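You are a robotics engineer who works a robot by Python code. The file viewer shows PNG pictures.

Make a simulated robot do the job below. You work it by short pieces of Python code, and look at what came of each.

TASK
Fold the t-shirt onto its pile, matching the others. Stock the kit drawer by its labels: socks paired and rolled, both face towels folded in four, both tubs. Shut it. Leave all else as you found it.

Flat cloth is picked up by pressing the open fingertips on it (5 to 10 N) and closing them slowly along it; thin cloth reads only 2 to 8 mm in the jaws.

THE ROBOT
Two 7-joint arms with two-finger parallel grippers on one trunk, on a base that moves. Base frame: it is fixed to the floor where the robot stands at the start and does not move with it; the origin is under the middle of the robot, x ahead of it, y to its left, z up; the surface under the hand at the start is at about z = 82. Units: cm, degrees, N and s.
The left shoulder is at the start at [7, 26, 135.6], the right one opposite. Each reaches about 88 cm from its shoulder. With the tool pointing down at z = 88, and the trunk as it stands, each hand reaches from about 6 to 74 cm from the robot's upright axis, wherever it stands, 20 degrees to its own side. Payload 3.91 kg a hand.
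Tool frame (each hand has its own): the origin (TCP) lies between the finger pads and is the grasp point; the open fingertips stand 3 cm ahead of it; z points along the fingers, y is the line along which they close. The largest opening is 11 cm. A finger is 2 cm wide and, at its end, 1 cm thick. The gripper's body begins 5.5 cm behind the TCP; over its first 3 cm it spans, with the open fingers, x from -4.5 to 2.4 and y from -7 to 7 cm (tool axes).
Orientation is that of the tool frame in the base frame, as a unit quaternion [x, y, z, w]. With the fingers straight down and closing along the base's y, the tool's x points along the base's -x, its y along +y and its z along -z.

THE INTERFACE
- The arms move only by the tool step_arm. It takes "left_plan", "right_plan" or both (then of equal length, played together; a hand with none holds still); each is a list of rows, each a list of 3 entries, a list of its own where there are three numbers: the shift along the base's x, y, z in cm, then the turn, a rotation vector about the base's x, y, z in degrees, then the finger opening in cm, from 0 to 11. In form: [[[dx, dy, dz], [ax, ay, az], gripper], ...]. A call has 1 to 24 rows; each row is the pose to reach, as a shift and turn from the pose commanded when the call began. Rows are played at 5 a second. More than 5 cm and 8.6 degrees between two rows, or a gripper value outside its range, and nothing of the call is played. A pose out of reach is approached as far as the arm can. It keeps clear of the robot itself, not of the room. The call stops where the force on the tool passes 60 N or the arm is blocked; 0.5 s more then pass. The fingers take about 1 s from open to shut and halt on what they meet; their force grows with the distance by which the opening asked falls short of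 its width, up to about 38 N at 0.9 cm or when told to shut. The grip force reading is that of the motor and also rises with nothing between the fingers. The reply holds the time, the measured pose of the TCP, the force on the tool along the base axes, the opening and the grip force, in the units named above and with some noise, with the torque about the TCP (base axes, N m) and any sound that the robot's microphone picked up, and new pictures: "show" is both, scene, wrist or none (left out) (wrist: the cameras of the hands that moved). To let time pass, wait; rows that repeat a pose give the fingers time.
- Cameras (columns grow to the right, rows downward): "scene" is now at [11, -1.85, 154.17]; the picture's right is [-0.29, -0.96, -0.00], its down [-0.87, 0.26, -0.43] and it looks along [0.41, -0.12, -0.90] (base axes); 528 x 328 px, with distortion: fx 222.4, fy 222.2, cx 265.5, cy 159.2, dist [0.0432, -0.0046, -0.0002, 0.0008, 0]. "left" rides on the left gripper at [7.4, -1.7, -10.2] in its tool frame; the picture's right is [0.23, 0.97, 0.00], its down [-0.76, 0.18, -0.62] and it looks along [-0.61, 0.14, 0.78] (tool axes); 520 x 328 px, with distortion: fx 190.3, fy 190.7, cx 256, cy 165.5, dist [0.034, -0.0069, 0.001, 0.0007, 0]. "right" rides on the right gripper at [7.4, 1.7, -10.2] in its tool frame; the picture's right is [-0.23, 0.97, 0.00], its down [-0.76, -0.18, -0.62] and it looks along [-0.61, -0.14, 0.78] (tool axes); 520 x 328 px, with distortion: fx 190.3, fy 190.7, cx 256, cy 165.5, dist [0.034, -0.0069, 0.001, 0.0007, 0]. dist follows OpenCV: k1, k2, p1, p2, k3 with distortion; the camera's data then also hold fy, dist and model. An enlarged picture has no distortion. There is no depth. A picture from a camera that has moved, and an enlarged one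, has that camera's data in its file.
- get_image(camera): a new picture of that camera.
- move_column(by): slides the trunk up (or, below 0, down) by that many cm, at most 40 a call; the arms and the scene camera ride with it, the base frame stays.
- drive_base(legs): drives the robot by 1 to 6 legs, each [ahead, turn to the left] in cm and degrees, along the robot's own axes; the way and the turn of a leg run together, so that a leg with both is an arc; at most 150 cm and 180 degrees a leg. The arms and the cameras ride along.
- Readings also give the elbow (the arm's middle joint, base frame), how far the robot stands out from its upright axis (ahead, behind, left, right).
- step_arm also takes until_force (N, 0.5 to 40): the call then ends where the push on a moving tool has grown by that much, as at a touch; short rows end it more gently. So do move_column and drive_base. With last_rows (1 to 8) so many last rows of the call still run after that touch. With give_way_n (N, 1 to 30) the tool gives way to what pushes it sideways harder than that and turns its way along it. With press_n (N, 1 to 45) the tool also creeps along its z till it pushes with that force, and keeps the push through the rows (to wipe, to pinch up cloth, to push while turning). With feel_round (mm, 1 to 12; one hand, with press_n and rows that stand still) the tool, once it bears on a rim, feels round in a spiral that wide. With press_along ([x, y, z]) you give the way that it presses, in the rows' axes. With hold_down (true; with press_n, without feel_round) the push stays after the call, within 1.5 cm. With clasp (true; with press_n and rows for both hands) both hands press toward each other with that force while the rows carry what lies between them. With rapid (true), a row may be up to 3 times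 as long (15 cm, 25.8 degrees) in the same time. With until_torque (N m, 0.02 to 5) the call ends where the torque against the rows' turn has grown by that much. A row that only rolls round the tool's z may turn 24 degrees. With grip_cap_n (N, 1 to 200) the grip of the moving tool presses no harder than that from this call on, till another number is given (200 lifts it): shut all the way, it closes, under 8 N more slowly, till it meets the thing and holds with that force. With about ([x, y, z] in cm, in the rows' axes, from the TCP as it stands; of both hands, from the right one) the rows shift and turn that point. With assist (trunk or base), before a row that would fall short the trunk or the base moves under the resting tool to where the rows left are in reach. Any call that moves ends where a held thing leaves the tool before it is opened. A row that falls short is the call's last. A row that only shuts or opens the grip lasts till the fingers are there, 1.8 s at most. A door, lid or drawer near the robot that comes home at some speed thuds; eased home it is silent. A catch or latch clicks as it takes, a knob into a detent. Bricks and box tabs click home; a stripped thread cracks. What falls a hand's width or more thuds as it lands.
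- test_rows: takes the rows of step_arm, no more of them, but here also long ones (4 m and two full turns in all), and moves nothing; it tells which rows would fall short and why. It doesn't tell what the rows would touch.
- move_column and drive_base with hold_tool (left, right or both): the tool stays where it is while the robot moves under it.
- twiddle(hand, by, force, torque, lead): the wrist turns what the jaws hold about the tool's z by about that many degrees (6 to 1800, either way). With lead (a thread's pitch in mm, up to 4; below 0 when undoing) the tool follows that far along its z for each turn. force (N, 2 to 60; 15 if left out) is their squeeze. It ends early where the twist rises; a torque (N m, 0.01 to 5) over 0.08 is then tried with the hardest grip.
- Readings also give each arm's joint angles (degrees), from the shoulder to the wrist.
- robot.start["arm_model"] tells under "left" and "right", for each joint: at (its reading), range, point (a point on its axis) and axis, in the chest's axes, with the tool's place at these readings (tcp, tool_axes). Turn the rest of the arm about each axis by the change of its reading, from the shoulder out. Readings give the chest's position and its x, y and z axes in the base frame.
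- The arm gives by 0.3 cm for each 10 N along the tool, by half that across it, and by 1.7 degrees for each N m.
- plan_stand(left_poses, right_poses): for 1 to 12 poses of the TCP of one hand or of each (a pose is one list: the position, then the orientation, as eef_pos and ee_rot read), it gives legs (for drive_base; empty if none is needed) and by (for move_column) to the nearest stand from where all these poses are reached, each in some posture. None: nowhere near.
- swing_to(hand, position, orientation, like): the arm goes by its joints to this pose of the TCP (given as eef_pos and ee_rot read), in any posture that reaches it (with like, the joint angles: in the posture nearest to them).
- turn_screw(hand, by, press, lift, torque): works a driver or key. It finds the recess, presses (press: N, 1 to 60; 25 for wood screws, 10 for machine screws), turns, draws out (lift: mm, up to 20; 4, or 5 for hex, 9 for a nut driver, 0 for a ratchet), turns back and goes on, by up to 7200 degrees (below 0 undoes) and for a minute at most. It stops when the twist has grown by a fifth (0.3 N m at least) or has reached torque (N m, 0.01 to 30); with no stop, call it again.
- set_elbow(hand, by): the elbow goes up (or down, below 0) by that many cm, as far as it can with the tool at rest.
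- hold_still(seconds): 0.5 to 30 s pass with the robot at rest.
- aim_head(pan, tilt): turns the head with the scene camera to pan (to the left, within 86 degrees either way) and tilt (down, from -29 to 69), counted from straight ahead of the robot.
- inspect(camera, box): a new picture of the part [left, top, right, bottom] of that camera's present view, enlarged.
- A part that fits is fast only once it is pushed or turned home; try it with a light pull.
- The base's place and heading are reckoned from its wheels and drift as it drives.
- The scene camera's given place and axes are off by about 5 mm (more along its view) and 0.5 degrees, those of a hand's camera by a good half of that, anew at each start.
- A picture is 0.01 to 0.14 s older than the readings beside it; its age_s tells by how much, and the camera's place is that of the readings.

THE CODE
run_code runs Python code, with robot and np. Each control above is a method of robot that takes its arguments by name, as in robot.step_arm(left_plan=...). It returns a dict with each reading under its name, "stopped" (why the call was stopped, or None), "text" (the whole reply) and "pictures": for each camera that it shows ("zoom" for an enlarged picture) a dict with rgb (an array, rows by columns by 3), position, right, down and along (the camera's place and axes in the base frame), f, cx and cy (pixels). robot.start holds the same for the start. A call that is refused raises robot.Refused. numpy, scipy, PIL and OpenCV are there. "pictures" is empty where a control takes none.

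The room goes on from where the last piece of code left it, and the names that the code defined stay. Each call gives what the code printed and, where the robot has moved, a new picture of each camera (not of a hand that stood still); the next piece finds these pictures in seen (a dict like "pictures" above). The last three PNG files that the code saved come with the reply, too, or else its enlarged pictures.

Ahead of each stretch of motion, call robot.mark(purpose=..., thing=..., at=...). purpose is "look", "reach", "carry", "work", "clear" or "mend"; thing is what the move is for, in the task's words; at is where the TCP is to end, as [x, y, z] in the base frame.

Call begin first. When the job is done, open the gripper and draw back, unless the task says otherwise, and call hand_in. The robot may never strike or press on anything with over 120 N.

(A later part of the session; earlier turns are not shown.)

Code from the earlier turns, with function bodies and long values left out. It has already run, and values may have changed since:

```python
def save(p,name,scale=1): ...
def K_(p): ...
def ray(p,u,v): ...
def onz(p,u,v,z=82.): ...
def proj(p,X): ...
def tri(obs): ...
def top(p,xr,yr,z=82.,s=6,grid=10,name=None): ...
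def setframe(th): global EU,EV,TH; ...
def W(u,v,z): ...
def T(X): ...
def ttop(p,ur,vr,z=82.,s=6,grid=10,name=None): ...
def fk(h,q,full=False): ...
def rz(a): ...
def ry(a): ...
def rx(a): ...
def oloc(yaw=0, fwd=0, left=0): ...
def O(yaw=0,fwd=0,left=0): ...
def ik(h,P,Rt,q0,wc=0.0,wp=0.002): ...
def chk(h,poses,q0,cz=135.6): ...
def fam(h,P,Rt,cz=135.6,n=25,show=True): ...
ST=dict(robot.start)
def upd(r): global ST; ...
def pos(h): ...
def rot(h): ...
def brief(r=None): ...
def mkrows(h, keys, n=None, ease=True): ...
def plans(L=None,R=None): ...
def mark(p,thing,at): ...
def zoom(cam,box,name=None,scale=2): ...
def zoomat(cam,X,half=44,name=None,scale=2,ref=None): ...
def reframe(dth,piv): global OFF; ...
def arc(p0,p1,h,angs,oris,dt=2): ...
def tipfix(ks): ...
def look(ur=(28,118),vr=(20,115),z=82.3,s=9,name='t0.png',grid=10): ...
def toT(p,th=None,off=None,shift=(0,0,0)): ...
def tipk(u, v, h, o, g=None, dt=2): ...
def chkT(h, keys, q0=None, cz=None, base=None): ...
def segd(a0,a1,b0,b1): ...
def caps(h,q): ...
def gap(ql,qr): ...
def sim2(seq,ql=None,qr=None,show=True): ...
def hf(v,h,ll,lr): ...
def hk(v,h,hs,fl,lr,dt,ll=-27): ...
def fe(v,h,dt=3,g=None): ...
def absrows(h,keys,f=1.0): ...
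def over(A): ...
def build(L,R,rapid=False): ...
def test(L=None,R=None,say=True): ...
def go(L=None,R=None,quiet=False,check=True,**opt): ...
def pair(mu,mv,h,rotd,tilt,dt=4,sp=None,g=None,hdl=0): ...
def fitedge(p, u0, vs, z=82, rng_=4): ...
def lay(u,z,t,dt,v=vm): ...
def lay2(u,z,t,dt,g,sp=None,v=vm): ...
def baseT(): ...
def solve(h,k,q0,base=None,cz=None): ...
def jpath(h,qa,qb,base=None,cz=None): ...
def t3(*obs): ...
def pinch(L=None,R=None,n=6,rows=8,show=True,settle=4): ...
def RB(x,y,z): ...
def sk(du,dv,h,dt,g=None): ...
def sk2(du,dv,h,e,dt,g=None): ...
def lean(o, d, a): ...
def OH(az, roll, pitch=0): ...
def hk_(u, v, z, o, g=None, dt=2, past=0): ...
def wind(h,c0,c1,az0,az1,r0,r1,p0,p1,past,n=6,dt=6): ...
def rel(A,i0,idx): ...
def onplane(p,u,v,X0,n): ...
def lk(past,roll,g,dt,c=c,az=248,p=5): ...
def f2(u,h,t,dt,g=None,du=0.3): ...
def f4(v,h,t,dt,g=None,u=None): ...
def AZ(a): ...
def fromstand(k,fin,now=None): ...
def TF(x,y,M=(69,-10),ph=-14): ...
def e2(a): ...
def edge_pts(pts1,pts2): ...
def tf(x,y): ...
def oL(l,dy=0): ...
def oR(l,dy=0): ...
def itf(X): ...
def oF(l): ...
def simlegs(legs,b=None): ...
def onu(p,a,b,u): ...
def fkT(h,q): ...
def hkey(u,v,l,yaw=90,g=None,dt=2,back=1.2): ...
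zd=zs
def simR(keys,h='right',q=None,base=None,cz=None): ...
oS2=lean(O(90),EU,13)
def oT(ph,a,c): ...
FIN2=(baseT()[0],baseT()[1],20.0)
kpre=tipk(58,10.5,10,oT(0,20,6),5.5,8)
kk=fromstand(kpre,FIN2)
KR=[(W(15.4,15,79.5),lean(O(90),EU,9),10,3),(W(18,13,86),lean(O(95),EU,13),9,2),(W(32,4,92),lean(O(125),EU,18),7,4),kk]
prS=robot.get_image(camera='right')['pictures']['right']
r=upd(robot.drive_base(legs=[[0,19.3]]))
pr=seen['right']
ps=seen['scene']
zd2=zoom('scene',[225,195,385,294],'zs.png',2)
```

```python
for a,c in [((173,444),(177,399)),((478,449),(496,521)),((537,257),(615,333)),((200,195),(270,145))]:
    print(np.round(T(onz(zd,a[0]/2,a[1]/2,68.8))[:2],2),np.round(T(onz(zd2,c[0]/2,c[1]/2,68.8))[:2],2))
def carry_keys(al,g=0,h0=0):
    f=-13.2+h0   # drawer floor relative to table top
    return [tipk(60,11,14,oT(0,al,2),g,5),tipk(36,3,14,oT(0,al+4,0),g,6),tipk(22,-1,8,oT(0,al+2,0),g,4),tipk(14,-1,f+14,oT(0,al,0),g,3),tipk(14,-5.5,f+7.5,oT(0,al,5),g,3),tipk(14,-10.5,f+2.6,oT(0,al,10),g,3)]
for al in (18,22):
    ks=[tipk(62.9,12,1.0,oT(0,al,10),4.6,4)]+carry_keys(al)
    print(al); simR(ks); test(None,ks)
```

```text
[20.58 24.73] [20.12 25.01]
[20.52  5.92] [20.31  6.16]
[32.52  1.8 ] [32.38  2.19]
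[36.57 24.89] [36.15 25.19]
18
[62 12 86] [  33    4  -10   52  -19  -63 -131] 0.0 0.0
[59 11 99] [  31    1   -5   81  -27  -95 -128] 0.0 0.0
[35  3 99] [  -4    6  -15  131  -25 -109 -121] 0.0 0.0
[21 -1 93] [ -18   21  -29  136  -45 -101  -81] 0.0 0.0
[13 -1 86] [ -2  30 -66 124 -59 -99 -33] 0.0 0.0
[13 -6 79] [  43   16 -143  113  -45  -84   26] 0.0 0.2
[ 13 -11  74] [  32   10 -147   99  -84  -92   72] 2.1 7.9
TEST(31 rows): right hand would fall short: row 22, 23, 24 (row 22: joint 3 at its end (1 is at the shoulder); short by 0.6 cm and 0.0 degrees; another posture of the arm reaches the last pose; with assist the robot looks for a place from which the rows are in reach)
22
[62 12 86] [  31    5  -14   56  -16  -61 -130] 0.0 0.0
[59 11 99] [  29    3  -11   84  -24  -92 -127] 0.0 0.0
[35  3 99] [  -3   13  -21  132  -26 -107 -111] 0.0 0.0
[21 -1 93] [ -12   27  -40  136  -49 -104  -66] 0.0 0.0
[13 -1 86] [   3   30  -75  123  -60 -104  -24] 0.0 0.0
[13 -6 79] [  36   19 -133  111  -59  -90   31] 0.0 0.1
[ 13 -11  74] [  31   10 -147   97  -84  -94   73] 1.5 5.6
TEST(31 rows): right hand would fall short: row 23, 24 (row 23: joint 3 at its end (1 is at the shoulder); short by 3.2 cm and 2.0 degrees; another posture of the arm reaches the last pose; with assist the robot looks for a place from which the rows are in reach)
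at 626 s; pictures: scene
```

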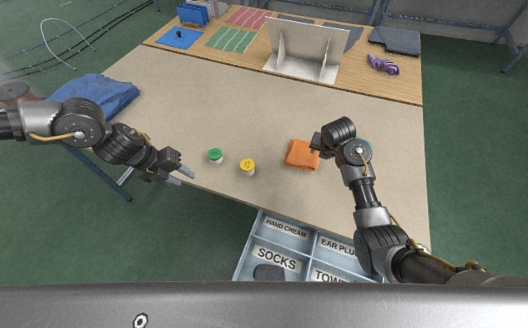

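```python
f=-13.2
def variants(al):
    pk=[tipk(62.9,12,1.0,oT(0,al,10),4.6,1),tipk(60,10,14,oT(0,al,2),0,1)]
    V={}
    V['front v-6']=pk+[tipk(38,-8,14,oT(0,al+4,0),0,1),tipk(22,-8,8,oT(0,al+2,0),0,1),tipk(16,-1,f+14,oT(0,al,0),0,1),tipk(16,-5.5,f+7.5,oT(0,al,4),0,1),tipk(16,-10.5,f+2.6,oT(0,al,8),0,1)]
    V['u16']=pk+[tipk(36,3,14,oT(0,al+4,0),0,1),tipk(22,-1,8,oT(0,al+2,0),0,1),tipk(16.5,-0.5,f+14,oT(0,al,0),0,1),tipk(16.5,-5,f+7.5,oT(0,al,4),0,1),tipk(16.5,-10,f+2.6,oT(0,al,8),0,1)]
    V['along u']=pk+[tipk(38,-3,14,oT(-50,al,10),0,1),tipk(22,-9,8,oT(-90,al,10),0,1),tipk(21,-9,f+13,oT(-90,al,8),0,1),tipk(17,-9,f+7.5,oT(-90,al,8),0,1),tipk(12.5,-9,f+2.6,oT(-90,al,10),0,1)]
    return V
for al in (10,14,18):
    for nm,ks in variants(al).items():
        t=test(None,ks,False); print(al,nm,t[:170])
print(solve('right',tipk(62.9,12,1.0,oT(0,10,10)),ST['right_joint angles']))
print(solve('right',tipk(71,-4.5,1.0,oT(-24,18,10)),ST['right_joint angles']))
```

```text
10 front v-6 every row is in reach
10 u16 every row is in reach
10 along u every row is in reach
14 front v-6 right hand would fall short: row 21 (row 21: joint 3 at its end (1 is at the shoulder); short by 1.5 cm and 1.0 degrees; another posture of the arm reaches the last pose;
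14 u16 right hand would fall short: row 21 (row 21: joint 3 at its end (1 is at the shoulder); short by 0.9 cm and 0.0 degrees; another posture of the arm reaches the last pose;
14 along u right hand would fall short: row 14, 15, 16, 17, 18, 19, 20, 21, 22, 23, 24 (row 14: the arm would meet the robot's body; short by 2.2 cm and 7.0 degrees; another posture
18 front v-6 right hand would fall short: row 21, 22, 23, 24 (row 21: joint 3 at its end (1 is at the shoulder); short by 0.8 cm and 1.0 degrees; another posture of the arm reaches th
18 u16 right hand would fall short: row 21, 22, 23, 24 (row 21: joint 3 at its end (1 is at the shoulder); short by 0.8 cm and 1.0 degrees; another posture of the arm reaches th
18 along u right hand would fall short: row 11, 12, 13, 14, 15, 16, 17, 18, 19, 20, 21, 22, 23, 24 (row 11: joint 6 at its end (1 is at the shoulder); short by 1.1 cm and 2.0 degree
(array([  39.31,    2.08,   -3.41,   41.69,  -22.96,  -66.05, -134.77]), np.float64(0.005908633796880672), np.float64(0.011592095962011445))
(array([  39.37,   12.42,   -0.76,   38.26,  -11.77,  -57.27, -128.51]), np.float64(0.007919142686733665), np.float64(0.009578460971547133))
at 626 s; pictures: scene
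```

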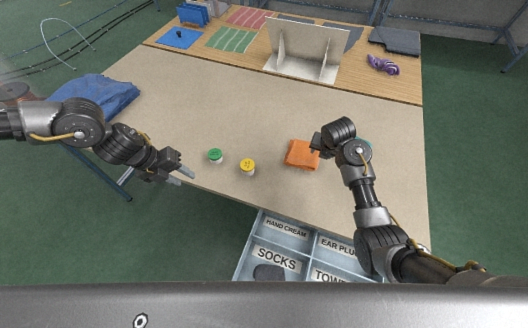

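```python
AL=9
k1=tipk(62.6,11.9,4.5,oT(0,AL,10),4.7,4); k2=tipk(62.7,12.0,1.3,oT(0,AL,10),4.7,3)
mark('reach','face towel',k2[0])
r=go(R=[k1,k2])
r=pinch(R=1.3*EV,n=9)
zs=zoom('scene',[265,125,353,180],'zs.png',1.6)
```

```text
t=627.4 stopped=None
 left T[ 26.55  48.31 102.64] F[-0.3  0.4  0. ] open 4.08 gf 0.2 q[  85   52 -112  114  -43   -6  -20] el[  4.  71. 136.]
 right T[62.22 11.4  86.21] F[-0.6 -0.1  0.9] open 4.73 gf 0.0 q[  38    0    0   45  -18  -70 -141] el[ 32.  -4. 112.]
 base T[-8.1  8.9] hd 20.4 chest z 139.7
 right joints allow a turn about the tool's z of: [360.0, -160.0]
t=631.9 stopped=None
 left T[ 26.46  48.29 102.67] F[-0.2  0.5 -0.1] open 4.08 gf 0.1 q[  85   52 -112  114  -43   -6  -20] el[  4.  71. 136.]
 right T[62.39 12.66 85.96] F[-1.7 -1.6 10.3] open 1.34 gf 16.9 q[  40    0   -1   40  -17  -67 -141] el[ 33.  -4. 113.]
 base T[-8.1  8.9] hd 20.4 chest z 139.7
 left_mean force: [-0.16, 0.47, -0.02]
 right_mean force: [-1.47, -1.65, 9.98]
 right joints allow a turn about the tool's z of: [360.0, -160.0]
at 632 s; pictures: scene, right, zr.png, zs.png
```

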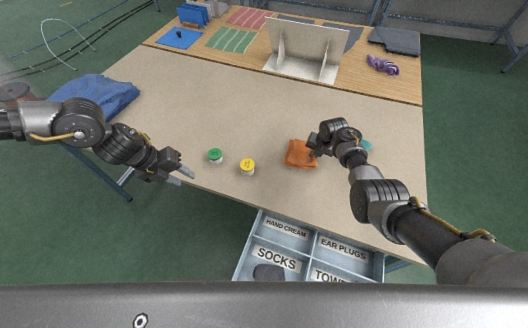

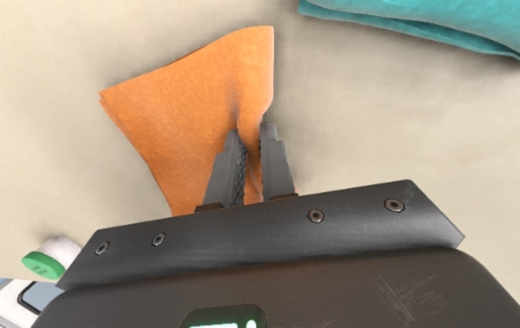

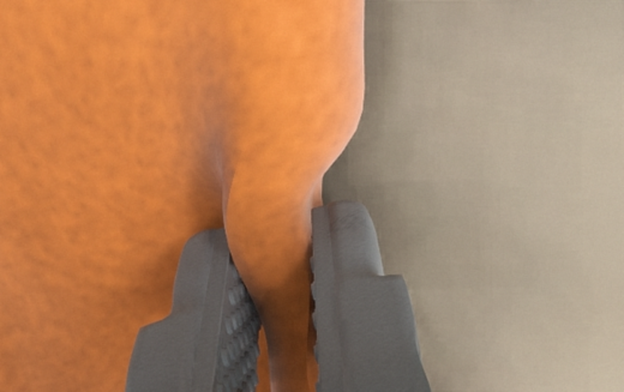

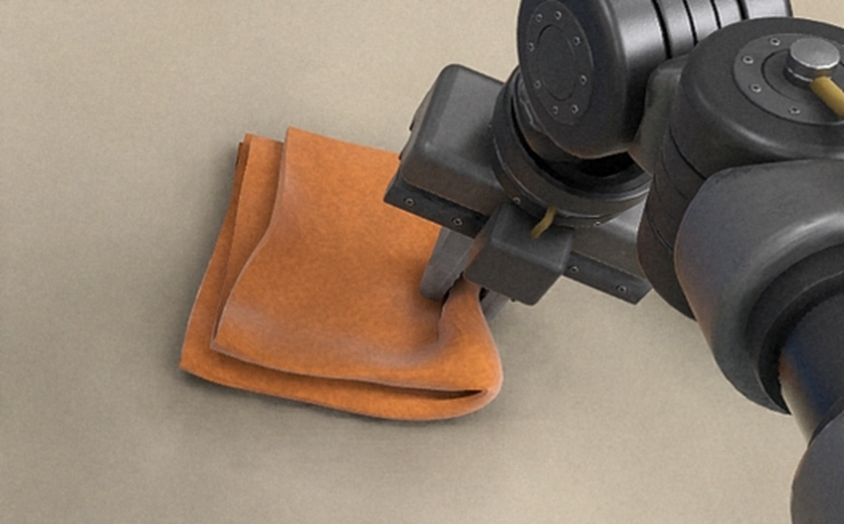

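```python
mark('carry','face towel',tipk(16.3,-10,f+2.6,oT(0,AL,8))[0])
r=go(R=[tipk(62.6,14,4.5,oT(0,AL,9),0,3),tipk(60,14,11,oT(0,AL,5),0,3),tipk(54,11,14.5,oT(0,AL+2,2),0,3)])
pl=robot.get_image(camera='left')['pictures']['left']
zs=zoomat('scene',pos('right')-[0,0,8],half=50,name='zs.png',scale=1.6)
zr=zoom('right',[130,0,390,200],'zr.png',1.5)
zl=zoom('left',[340,0,520,130],'zl.png',1.5)
```

```text
t=634.4 stopped=None
 left T[ 26.61  48.31 102.61] F[-0.1  0.5  0. ] open 4.08 gf 0.1 q[  85   52 -112  114  -43   -6  -20] el[  4.  71. 136.]
 right T[53.32 10.87 98.93] F[-0.7 -0.1 -0.2] open 1.09 gf 16.9 q[  25   -6    0   90  -26 -107 -133] el[ 24.  -3. 107.]
 base T[-8.1  8.9] hd 20.4 chest z 139.7
 right joints allow a turn about the tool's z of: [110.0, -60.0]
at 635 s; pictures: scene, right, zs.png, zr.png, zl.png
```

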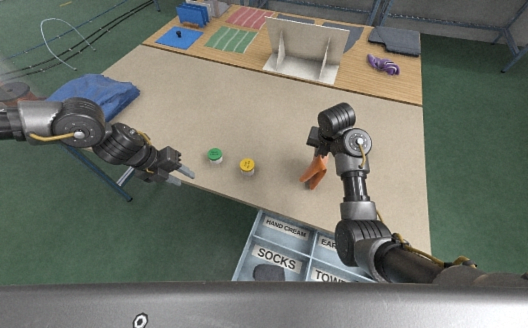

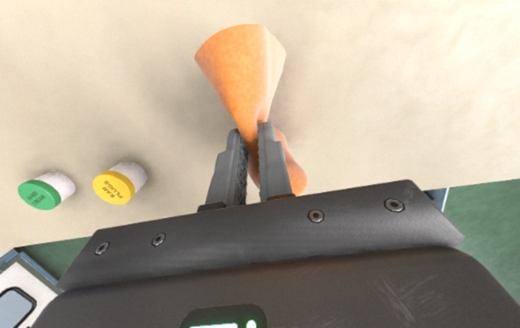

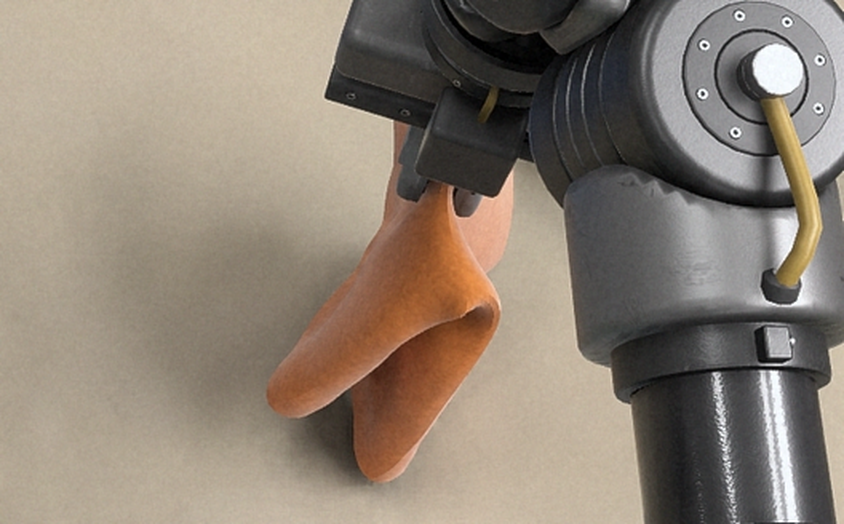

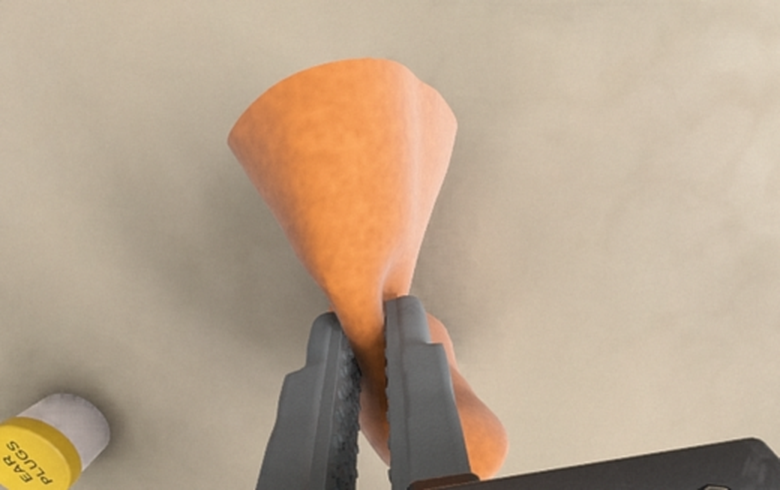

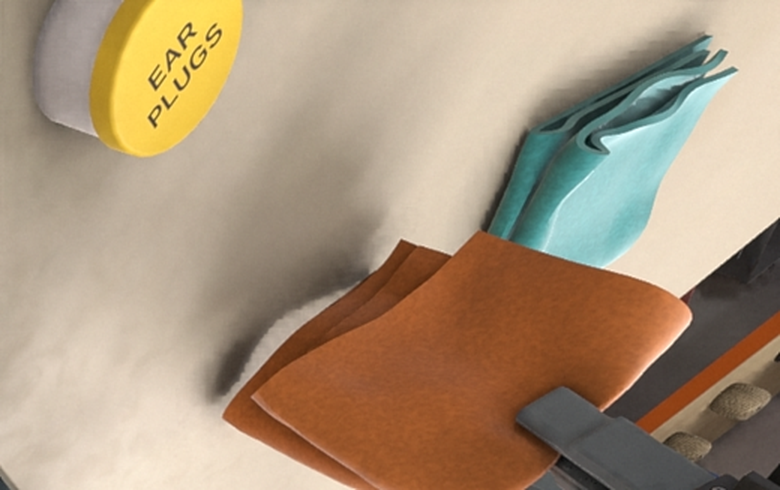

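```python
t3((zs,285/1.6,410/1.6),(zl,252/1.5,400/1.5))
t3((zs,380/1.6,480/1.6),(zl,222/1.5,415/1.5))
t3((zr,228/1.5,140/1.5),(zl,480/1.5,232/1.5))
t3((zr,457/1.5,122/1.5),(zl,402/1.5,240/1.5))
print(np.round(T(pos('right')+3*rot('right').apply([0,0,1])),2))
def lay_keys(al,h0=0,uc=16.0,vs=-10.3):
    F=-13.2+h0
    return [tipk(uc,0,F+13.8,oT(0,al,0),0,3),tipk(uc,-3,F+11.2,oT(0,al,4),0,2),tipk(uc,-6,F+8,oT(0,al,7),0,2),tipk(uc,vs+1.3,F+4.5,oT(0,al,9),0,2),tipk(uc,vs,F+2.4,oT(0,al,9),0,2)]
pre=[tipk(36,2,15,oT(0,AL+4,0),0,6),tipk(21,-1.5,10,oT(0,AL+2,0),0,5),tipk(16,-1.5,7,oT(0,AL,0),0,2)]
test(None,pre); test(None,pre+lay_keys(AL)); simR(pre+lay_keys(AL))
```

```text
[46.88 14.9  86.38] [0.2 0.2]
[47.1  10.01 82.79] [0.09 0.09]
[59.66 15.95 88.49] [0.9 0.9]
[60.55  7.72 81.3 ] [1.69 1.69]
[53.88 10.97 95.99]
TEST(13 rows): right hand would fall short: row 4, 5, 6, 7, 8 (row 4: joint 6 at its end (1 is at the shoulder); short by 0.8 cm and 0.0 degrees; another posture of the arm reaches the last pose; with assist the robot looks for a place from which the rows are in reach)
TEST(24 rows): right hand would fall short: row 4, 5, 6, 7, 8 (row 4: joint 6 at its end (1 is at the shoulder); short by 0.8 cm and 0.0 degrees; another posture of the arm reaches the last pose; with assist the robot looks for a place from which the rows are in reach)
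[ 35   2 100] [  -2    5  -13  131   -6 -115 -140] 0.4 1.6
[20 -2 95] [ -24   15  -23  140  -18 -106 -116] 0.0 0.0
[16 -1 92] [ -26   20  -30  137  -27 -101  -98] 0.0 0.0
[16  0 86] [-15  26 -44 124 -33 -92 -77] 0.0 0.0
[16 -3 83] [  2  42 -74 122 -17 -78 -65] 0.0 0.1
[16 -6 80] [  2  47 -83 117  10 -66 -82] 0.0 0.0
[16 -9 76] [ -1  48 -83 109  11 -54 -83] 0.0 0.0
[ 16 -11  74] [ -1  48 -83 104  11 -50 -83] 0.0 0.0
at 637 s; pictures: scene
```

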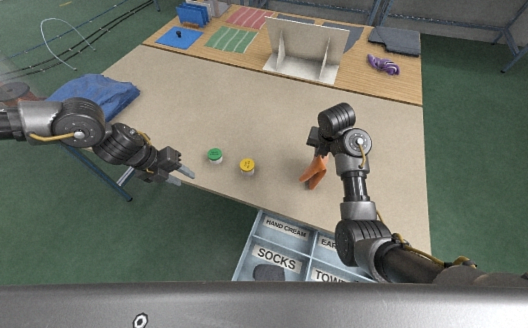

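```python
def zk(u,v,z,o,g=0,dt=2): return hk_(u,v,z,o,g,dt)
def lay_keys(al,dz=0,uc=15.6,ve=-10.8):
    return [zk(uc,5,85.5,oT(0,al,3),0,3),zk(uc,-1,82,oT(0,al,7),0,3),zk(uc,-6,77.5+dz*.3,oT(0,al,10),0,3),zk(uc,-9,73.8+dz*.7,oT(0,al,10),0,2),zk(uc,ve,71.3+dz,oT(0,al,9),0,2)]
pre=[tipk(38,9,14.5,oT(0,AL+8,0),0,5),zk(24,8,93,oT(0,AL+4,0),0,4),zk(16.5,7,89.5,oT(0,AL,0),0,3)]
t=test(None,pre+lay_keys(AL)); simR(pre+lay_keys(AL))
if 'every row' in t:
    r=go(R=pre+lay_keys(AL)[:2])
    zr=zoom('right',[60,0,460,252],'zr.png',1.8)
```

```text
TEST(25 rows): every row is in reach
[37  9 99] [   5    0  -18  121  -23 -114 -122] 0.0 0.0
[23  8 96] [  -9    6  -33  131  -25 -115 -104] 0.0 0.0
[16  7 92] [ -14   11  -42  130  -27 -110  -91] 0.0 0.0
[15  5 88] [-14  20 -45 127 -29 -98 -82] 0.0 0.0
[15 -1 85] [  1  41 -71 125 -23 -80 -61] 0.0 0.1
[15 -7 80] [ -4  48 -78 118  13 -62 -88] 0.0 0.0
[ 15 -10  77] [ -5  49 -78 110  12 -53 -86] 0.0 0.0
[ 15 -11  74] [ -5  48 -78 105  11 -49 -86] 0.0 0.0
t=641.2 stopped=None
 left T[ 26.42  48.29 102.7 ] F[-0.3  0.7  0.1] open 4.08 gf 0.1 q[  85   52 -112  115  -43   -6  -20] el[  4.  71. 136.]
 right T[14.93 -1.31 84.97] F[-0.8 -0.4  0.2] open 1.09 gf 16.8 q[  8  42 -81 125 -15 -80 -60] el[ 20. -33. 110.]
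 base T[-8.1  8.9] hd 20.4 chest z 139.6
 right joints allow a turn about the tool's z of: [320.0, -170.0]
at 641 s; pictures: scene, right, zr.png
```

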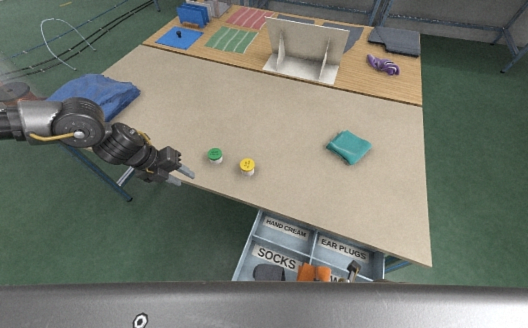

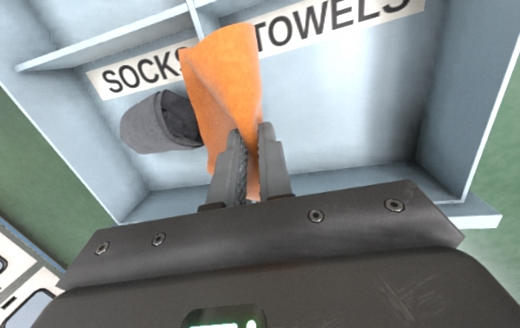

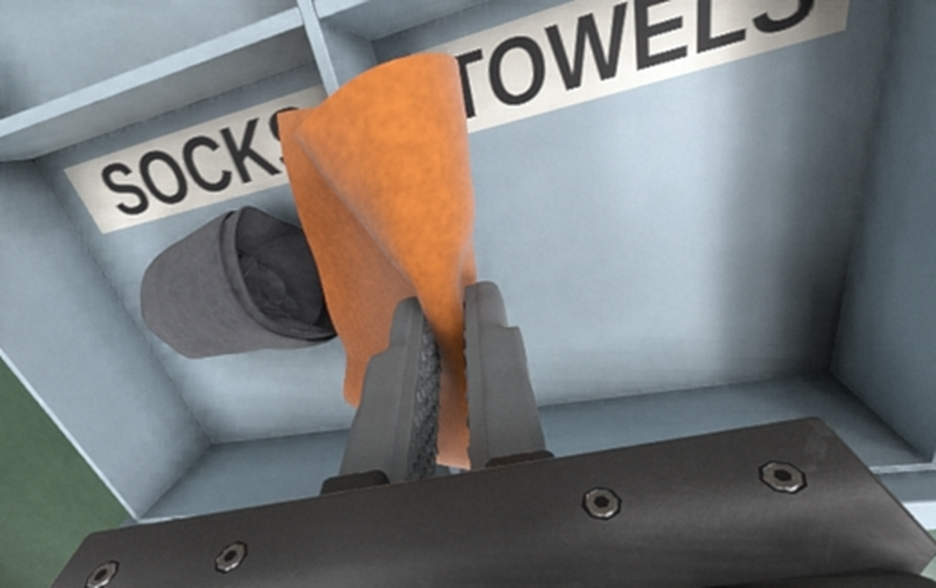

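```python
print('near right floor',np.round(T(onz(zr,830/1.8,372/1.8,68.8)),2),'near left floor',np.round(T(onz(zr,212/1.8,443/1.8,68.8)),2),'centre/cross foot',np.round(T(onz(zr,375/1.8,42/1.8,68.8)),2))
print('div top',np.round(T(onz(zr,308/1.8,10/1.8,75.7)),2), 'right wall top',np.round(T(onz(seen['right'],463,200,77.3)),2),np.round(T(onz(seen['right'],516,15,77.3)),2))
ks=lay_keys(AL)[2:]
r=go(R=ks)
zr=zoom('right',[60,0,460,252],'zr.png',1.8)
```

```text
near right floor [  3.1 -19.4  68.8] near left floor [ 2.55 26.12 68.8 ] centre/cross foot [25.24  3.19 68.8 ]
div top [25.5   3.43 75.7 ] right wall top [  3.08 -19.57  77.3 ] [ 18.89 -18.72  77.3 ]
t=643.6 stopped=None
 left T[ 26.58  48.31 102.63] F[-0.2  0.5  0.2] open 4.08 gf 0.0 q[  85   52 -112  114  -43   -6  -20] el[  4.  71. 136.]
 right T[ 15.28 -11.29  74.2 ] F[-0.4 -0.1  0.8] open 1.09 gf 16.4 q[  25   45 -124  104   21  -52  -63] el[ 26. -33. 113.]
 base T[-8.1  8.9] hd 20.4 chest z 139.7
 right joints allow a turn about the tool's z of: [330.0, -120.0]
at 644 s; pictures: scene, right, zr.png
```

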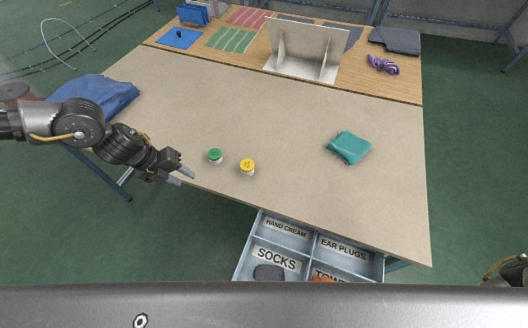

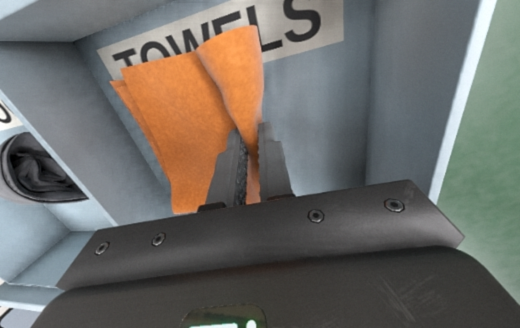

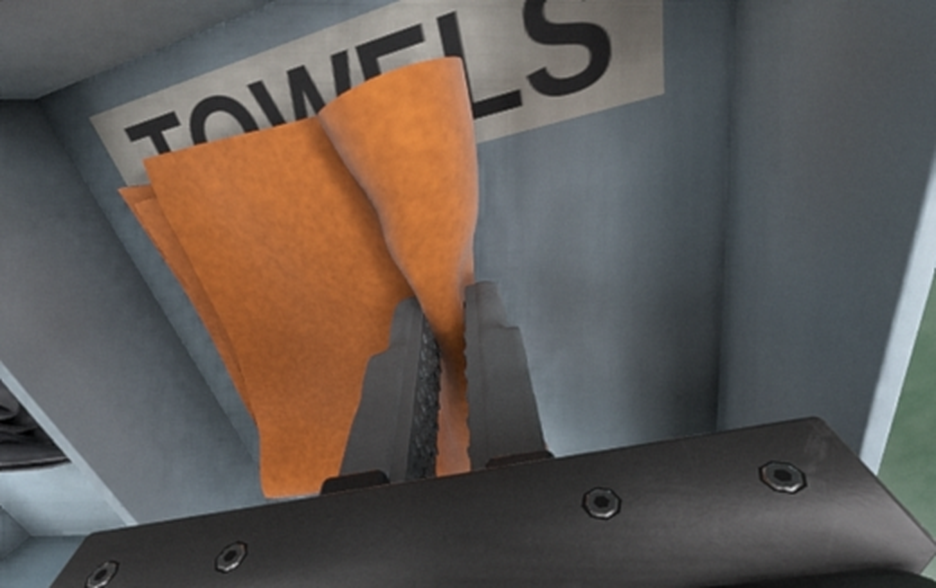

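```python
ks=[zk(15.6,-12,71.4,oT(0,AL,6),0,2),zk(15.6,-13.3,72.2,oT(0,AL,6),4.6,6),zk(15.6,-14,75.5,oT(0,AL,6),4.8,2),zk(16.5,-11,82,oT(0,AL+2,4),4.8,3)]
test(None,ks)
mark('clear','face towel',ks[-1][0])
r=go(R=ks)
zr=zoom('right',[60,0,460,252],'zr.png',1.8)
```

```text
TEST(13 rows): every row is in reach
t=646.9 stopped=None
 left T[ 26.55  48.27 102.65] F[-0.1  0.7  0.2] open 4.08 gf 0.0 q[  85   52 -112  115  -43   -6  -20] el[  4.  71. 136.]
 right T[ 15.96 -11.24  84.98] F[-0.5 -0.4  0.1] open 4.88 gf 0.1 q[  20   50 -121  128   55  -71 -103] el[ 24. -36. 114.]
 base T[-8.1  8.9] hd 20.4 chest z 139.6
 right joints allow a turn about the tool's z of: [290.0, -80.0]
at 647 s; pictures: scene, right, zr.png
```

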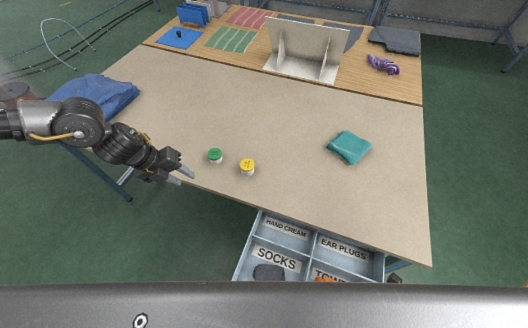

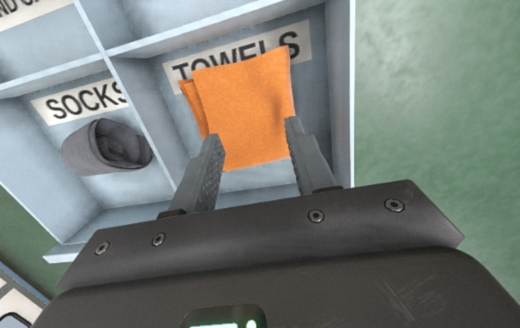

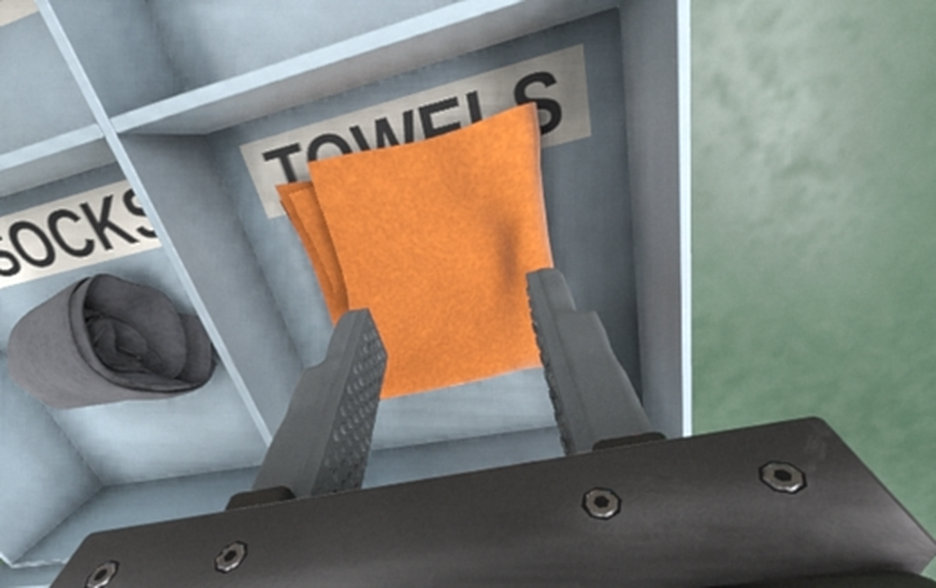

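```python
ttop(zr,(1,27),(-22,6),z=70,s=26,grid=2,name='tt.png')
for nm,a,c,z in [('bottom far corner',277,185,69.1),('top far corner',310,162,70.1),('spine far',535,103,70.5),('spine near',540,365,70.5),('near left',385,398,70)]:
    print(nm,np.round(T(onz(zr,a/1.8,c/1.8,z)),2))
ps=seen['scene']; zs=zoom('scene',[305,120,393,175],'zs.png',1.6)
PHT=-25
for al in (13,16):
    KR=[zk(24,-8,86,oT(-3,AL+4,3),4.7,2),tipk(38,-8,9,oT(-10,al+3,5),4.7,4),tipk(66,-3.5,8.5,oT(PHT,al,8),4.7,7),tipk(71.3,-4.5,1.3,oT(PHT,al,10),4.7,4)]
    test(None,KR); simR(KR)
```

```text
bottom far corner [21.82  0.09 69.1 ]
top far corner [22.47 -2.72 70.1 ]
spine far [ 22.43 -14.8   70.5 ]
spine near [  8.62 -13.15  70.5 ]
near left [ 7.62 -2.43 70.  ]
TEST(17 rows): every row is in reach
[23 -8 89] [   2   45  -81  132   70  -85 -143] 0.0 0.2
[37 -8 94] [  -3   31  -37  126   65 -100 -169] 0.0 0.1
[65 -4 93] [  32    5    7   68   17  -85 -159] 0.0 0.0
[70 -5 86] [  44    9   10   31   -2  -59 -146] 0.0 0.0
TEST(17 rows): every row is in reach
[23 -8 89] [   2   45  -81  132   70  -85 -143] 0.0 0.2
[37 -8 94] [  -2   34  -41  127   65  -96 -164] 0.0 0.1
[65 -4 93] [  30    5    4   71   17  -83 -157] 0.0 0.0
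[70 -5 86] [  41    9    8   36   -1  -59 -144] 0.0 0.0
at 647 s; pictures: scene, tt.png, zs.png
```

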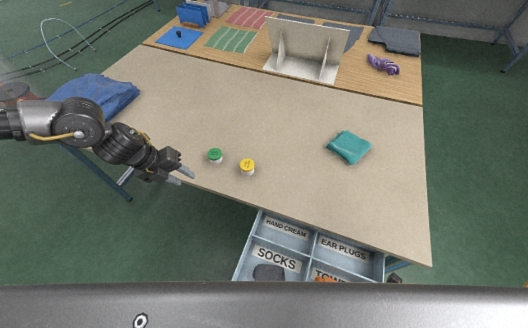

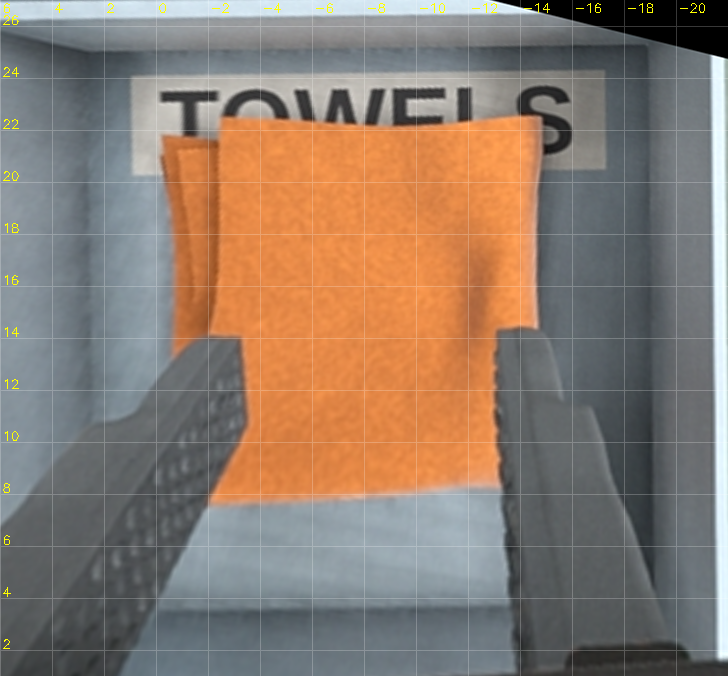

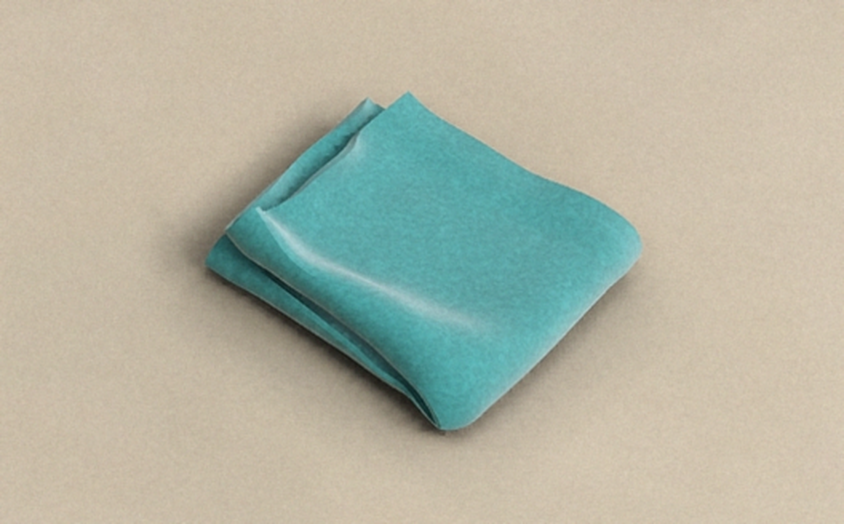

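```python
AL2=15
KR=[zk(24,-8,86,oT(-3,AL+4,3),4.7,2),tipk(38,-8,9,oT(-8,AL2+3,5),4.7,4),tipk(67.5,-3.5,8,oT(PHT,AL2,9),4.7,8)]
mark('reach','face towel',tipk(71.3,-4.5,1.3,oT(PHT,AL2,10))[0])
r=go(R=KR)
pr=seen['right'] if False else robot.get_image(camera='right')['pictures']['right']
ttop(pr,(58,86),(-14,14),z=83.2,s=26,grid=2,name='tt.png')
```

```text
t=653.1 stopped=None
 left T[ 26.53  48.29 102.65] F[-0.2  0.5  0.1] open 4.08 gf 0.0 q[  85   52 -112  115  -43   -6  -20] el[  4.  71. 136.]
 right T[66.67 -3.47 92.82] F[-0.6  0.   0.1] open 4.58 gf 0.0 q[  32    6    7   66    6  -81 -149] el[ 30.  -9. 109.]
 base T[-8.1  8.9] hd 20.4 chest z 139.6
 right joints allow a turn about the tool's z of: [360.0, -180.0]
at 653 s; pictures: scene, right, tt.png
```

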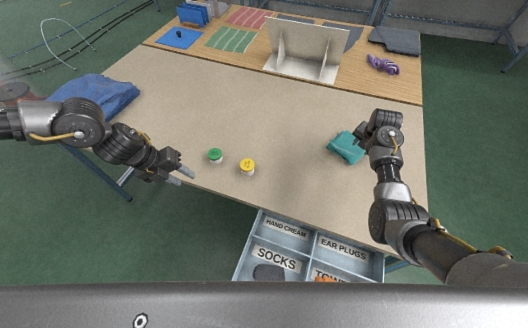

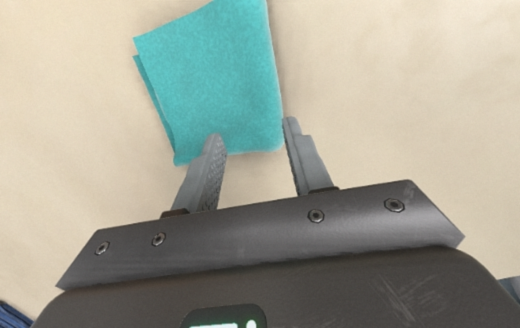

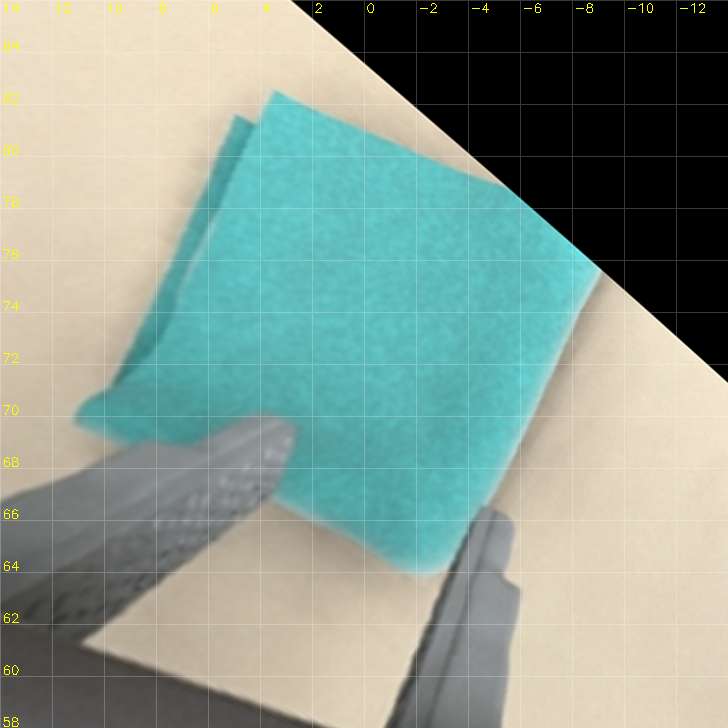

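```python
PHT=-27
c=np.array([70.4,-6.45])+1.5*e2(PHT+90)
k1=tipk(*(c-0.1*e2(PHT+90)),4.5,oT(PHT,AL2,10),4.7,3); k2=tipk(*c,1.4,oT(PHT,AL2,10),4.7,3)
r=go(R=[k1,k2])
r=pinch(R=1.3*AZ(PHT+90),n=9)
zs=zoom('scene',[305,120,393,175],'zs.png',1.6)
```

```text
t=654.7 stopped=None
 left T[ 26.55  48.3  102.64] F[-0.1  0.7  0. ] open 4.08 gf 0.2 q[  85   52 -112  115  -43   -6  -20] el[  4.  71. 136.]
 right T[70.09 -5.23 86.27] F[-0.1 -0.3  1.2] open 4.58 gf 0.1 q[  40    8   11   39    2  -62 -147] el[ 34.  -9. 113.]
 base T[-8.1  8.9] hd 20.4 chest z 139.6
 right joints allow a turn about the tool's z of: [360.0, -110.0]
t=659.3 stopped=None
 left T[ 26.45  48.33 102.66] F[-0.1  0.6  0.2] open 4.08 gf 0.0 q[  85   52 -112  115  -43   -6  -20] el[  4.  71. 136.]
 right T[70.81 -4.04 85.95] F[0.  0.1 8.8] open 1.18 gf 15.2 q[  44    8    9   32    2  -57 -146] el[ 36.  -9. 115.]
 base T[-8.1  8.9] hd 20.4 chest z 139.6
 left_mean force: [-0.14, 0.55, 0.24]
 right_mean force: [-0.46, -0.01, 9.3]
 right joints allow a turn about the tool's z of: [360.0, -70.0]
at 659 s; pictures: scene, right, zr.png, zs.png
```

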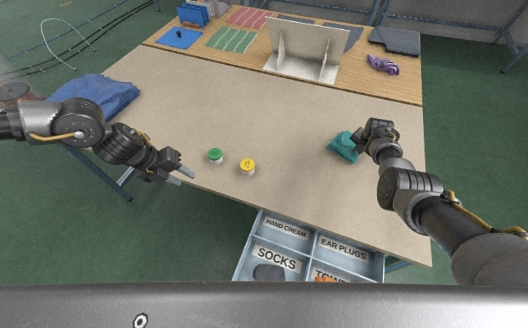

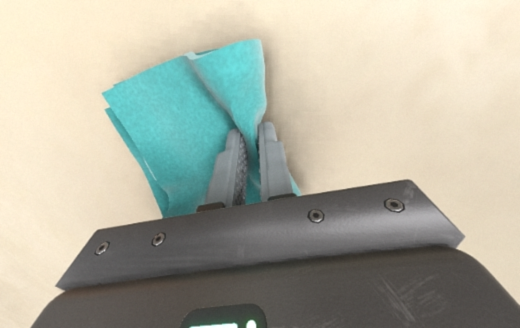

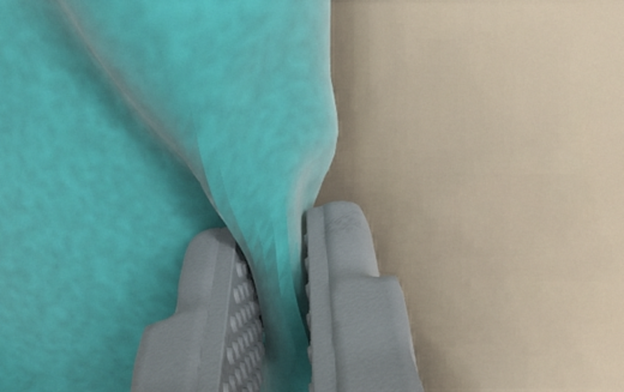

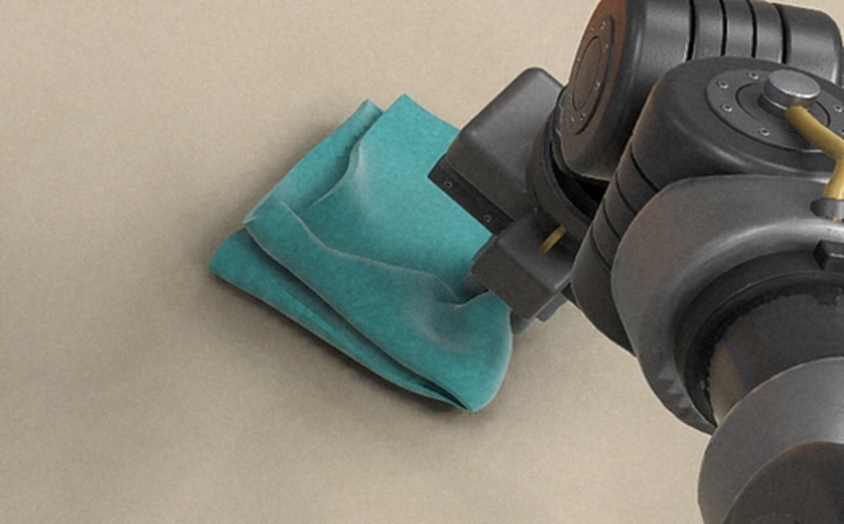

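```python
c2=T(pos('right')+3*rot('right').apply([0,0,1]))[:2]
KR=[tipk(*(c2+1.2*e2(PHT+90)),4.5,oT(PHT,AL2,9),0,3),tipk(*(c2+2.5*e2(PHT+90)-[2,0]),11,oT(PHT+2,AL2,5),0,3),tipk(62,3,14.5,oT(-15,AL2,2),0,3),tipk(53,9,14.7,oT(-3,AL2,1),0,3)]
mark('carry','face towel',zk(15.3,-11,73.3,oT(0,12,8))[0])
r=go(R=KR)
zs=zoomat('scene',pos('right')-[0,0,8],half=50,name='zs.png',scale=1.6)
zr=zoom('right',[130,0,390,200],'zr.png',1.5)
zl=zoom('left',[340,0,520,130],'zl.png',1.5)
```

```text
t=662.8 stopped=None
 left T[ 26.56  48.31 102.63] F[ 0.   0.5 -0.1] open 4.08 gf 0.1 q[  85   52 -112  114  -43   -6  -20] el[  4.  71. 136.]
 right T[52.02  8.99 99.21] F[-0.2 -0.3 -0.2] open 0.97 gf 16.5 q[  22    4  -17   97    5 -106 -146] el[ 24.  -9. 106.]
 base T[-8.1  8.9] hd 20.4 chest z 139.7
 right joints allow a turn about the tool's z of: [110.0, -60.0]
at 663 s; pictures: scene, right, zs.png, zr.png, zl.png
```

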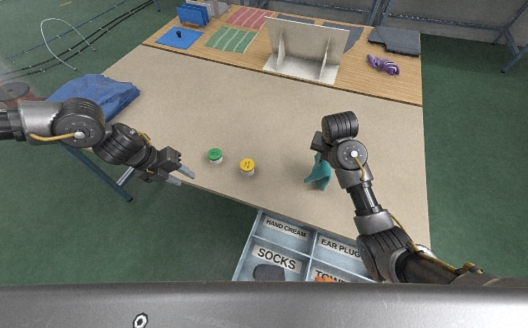

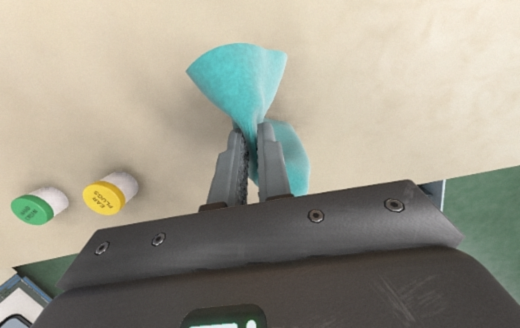

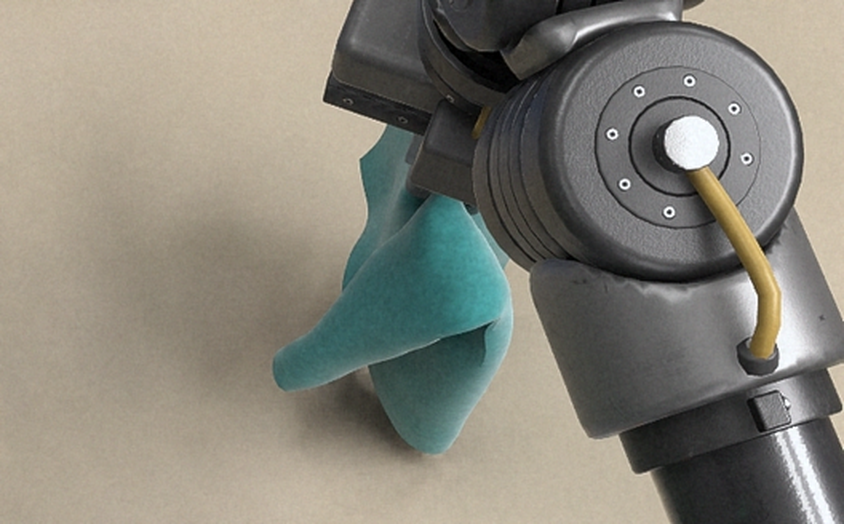

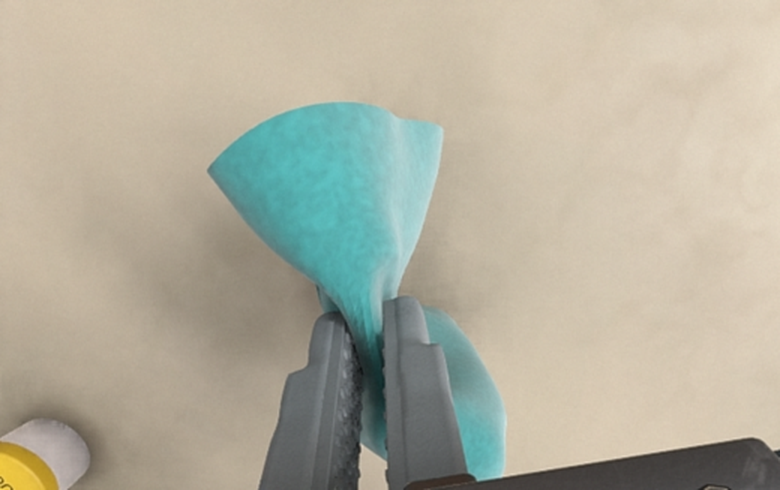

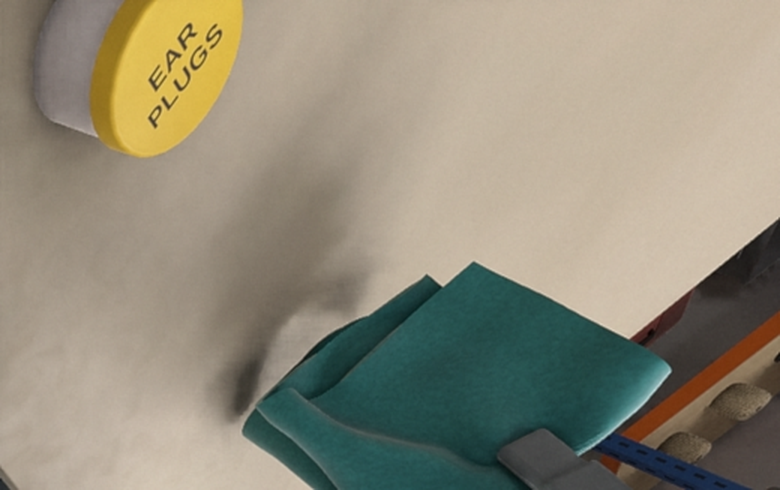

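```python
t3((zs,285/1.6,380/1.6),(zl,260/1.5,400/1.5))
t3((zs,432/1.6,450/1.6),(zl,243/1.5,430/1.5))
t3((zs,361/1.6,157/1.6),(zl,473/1.5,262/1.5))
t3((zr,208/1.5,170/1.5),(zl,473/1.5,262/1.5))
print(np.round(T(pos('right')+3*rot('right').apply([0,0,1])),2))
def lay2(al,uc=15.4):
    return [zk(uc,7.8,85.3,oT(0,al,3),0,3),zk(uc,-0.5,81.7,oT(0,al,8),0,4),zk(uc,-5.5,78,oT(0,al,12),0,3),zk(uc,-8.8,75.3,oT(0,al,14),0,2),zk(uc,-10.8,73.3,oT(0,al,14),0,2)]
for al in (14,12,10):
    pre=[tipk(38,10,14.5,oT(0,17,0),0,5),zk(24,10,93,oT(0,14,0),0,4),zk(16.5,9,89.5,oT(0,al,0),0,3)]
    print(al,end=' '); t=test(None,pre+lay2(al))
```

```text
[47.6  13.47 85.87] [0.12 0.12]
[48.33  6.32 82.59] [0.11 0.11]
[59.12 13.06 88.06] [0.12 0.12]
[58.71 14.73 88.91] [0.71 0.71]
[52.75  8.98 96.3 ]
14 TEST(26 rows): right hand would fall short: row 19, 20, 21, 22, 23, 24 (row 19: joint 3 at its end (1 is at the shoulder); short by 1.6 cm and 1.0 degrees; another posture of the arm reaches the last pose; with assist the robot looks for a place from which the rows are in reach)
12 TEST(26 rows): right hand would fall short: row 19, 20, 21, 22, 23, 24 (row 19: joint 3 at its end (1 is at the shoulder); short by 2.1 cm and 2.0 degrees; another posture of the arm reaches the last pose; with assist the robot looks for a place from which the rows are in reach)
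10 TEST(26 rows): every row is in reach
at 666 s; pictures: scene
```

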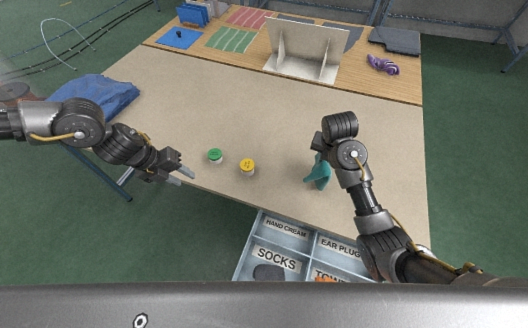

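```python
al=10
pre=[tipk(38,10,14.7,oT(0,17,0),0,5),zk(24,10,93,oT(0,14,0),0,4),zk(16.5,9,89.5,oT(0,al,0),0,3)]
r=go(R=pre+lay2(al)[:2])
zr0=zoom('right',[60,0,460,252],'zr0.png',1.5)
test(None,lay2(al)[2:])
```

```text
Traceback (most recent call last):
  File "code177", line 3, in <module>
    r=go(R=pre+lay2(al)[:2])
  File "code38", line 30, in go
    if 'every row is in reach' not in t: raise RuntimeError(t)
                                         ^^^^^^^^^^^^^^^^^^^^^
RuntimeError: right hand would fall short: row 7 (row 7: joint 6 at its end (1 is at the shoulder); short by 3.8 cm and 1.0 degrees; another posture of the arm reaches the last pose; with assist the robot looks for a place from which the rows are in reach)
at 666 s; pictures: scene
```

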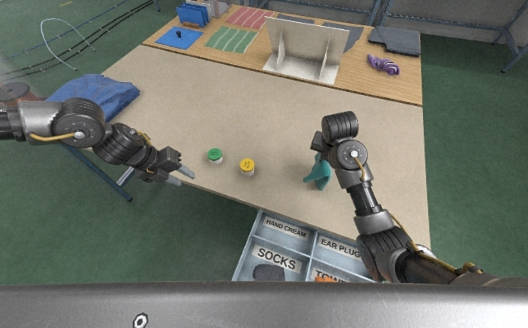

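```python
pre=[tipk(38,10,14.5,oT(0,20,0),0,5),zk(24,10,92.3,oT(0,18,0),0,4),zk(16.5,9,89,oT(0,12,0),0,3)]
test(None,pre+lay2(al))
r=go(R=pre+lay2(al)[:2])
zr0=zoom('right',[60,0,460,252],'zr0.png',1.5)
test(None,lay2(al)[2:])
```

```text
TEST(26 rows): every row is in reach
t=671.2 stopped=None
 left T[ 26.5   48.26 102.67] F[-0.2  0.4  0.2] open 4.08 gf 0.0 q[  85   52 -112  114  -43   -6  -20] el[  4.  71. 136.]
 right T[14.92 -0.96 84.6 ] F[-0.7 -0.1  0.1] open 0.97 gf 17.2 q[ 23  39 -99 124 -26 -79 -36] el[ 26. -29. 111.]
 base T[-8.1  8.9] hd 20.4 chest z 139.7
 right joints allow a turn about the tool's z of: [360.0, -230.0]
TEST(7 rows): every row is in reach
at 671 s; pictures: scene, right, zr0.png
```

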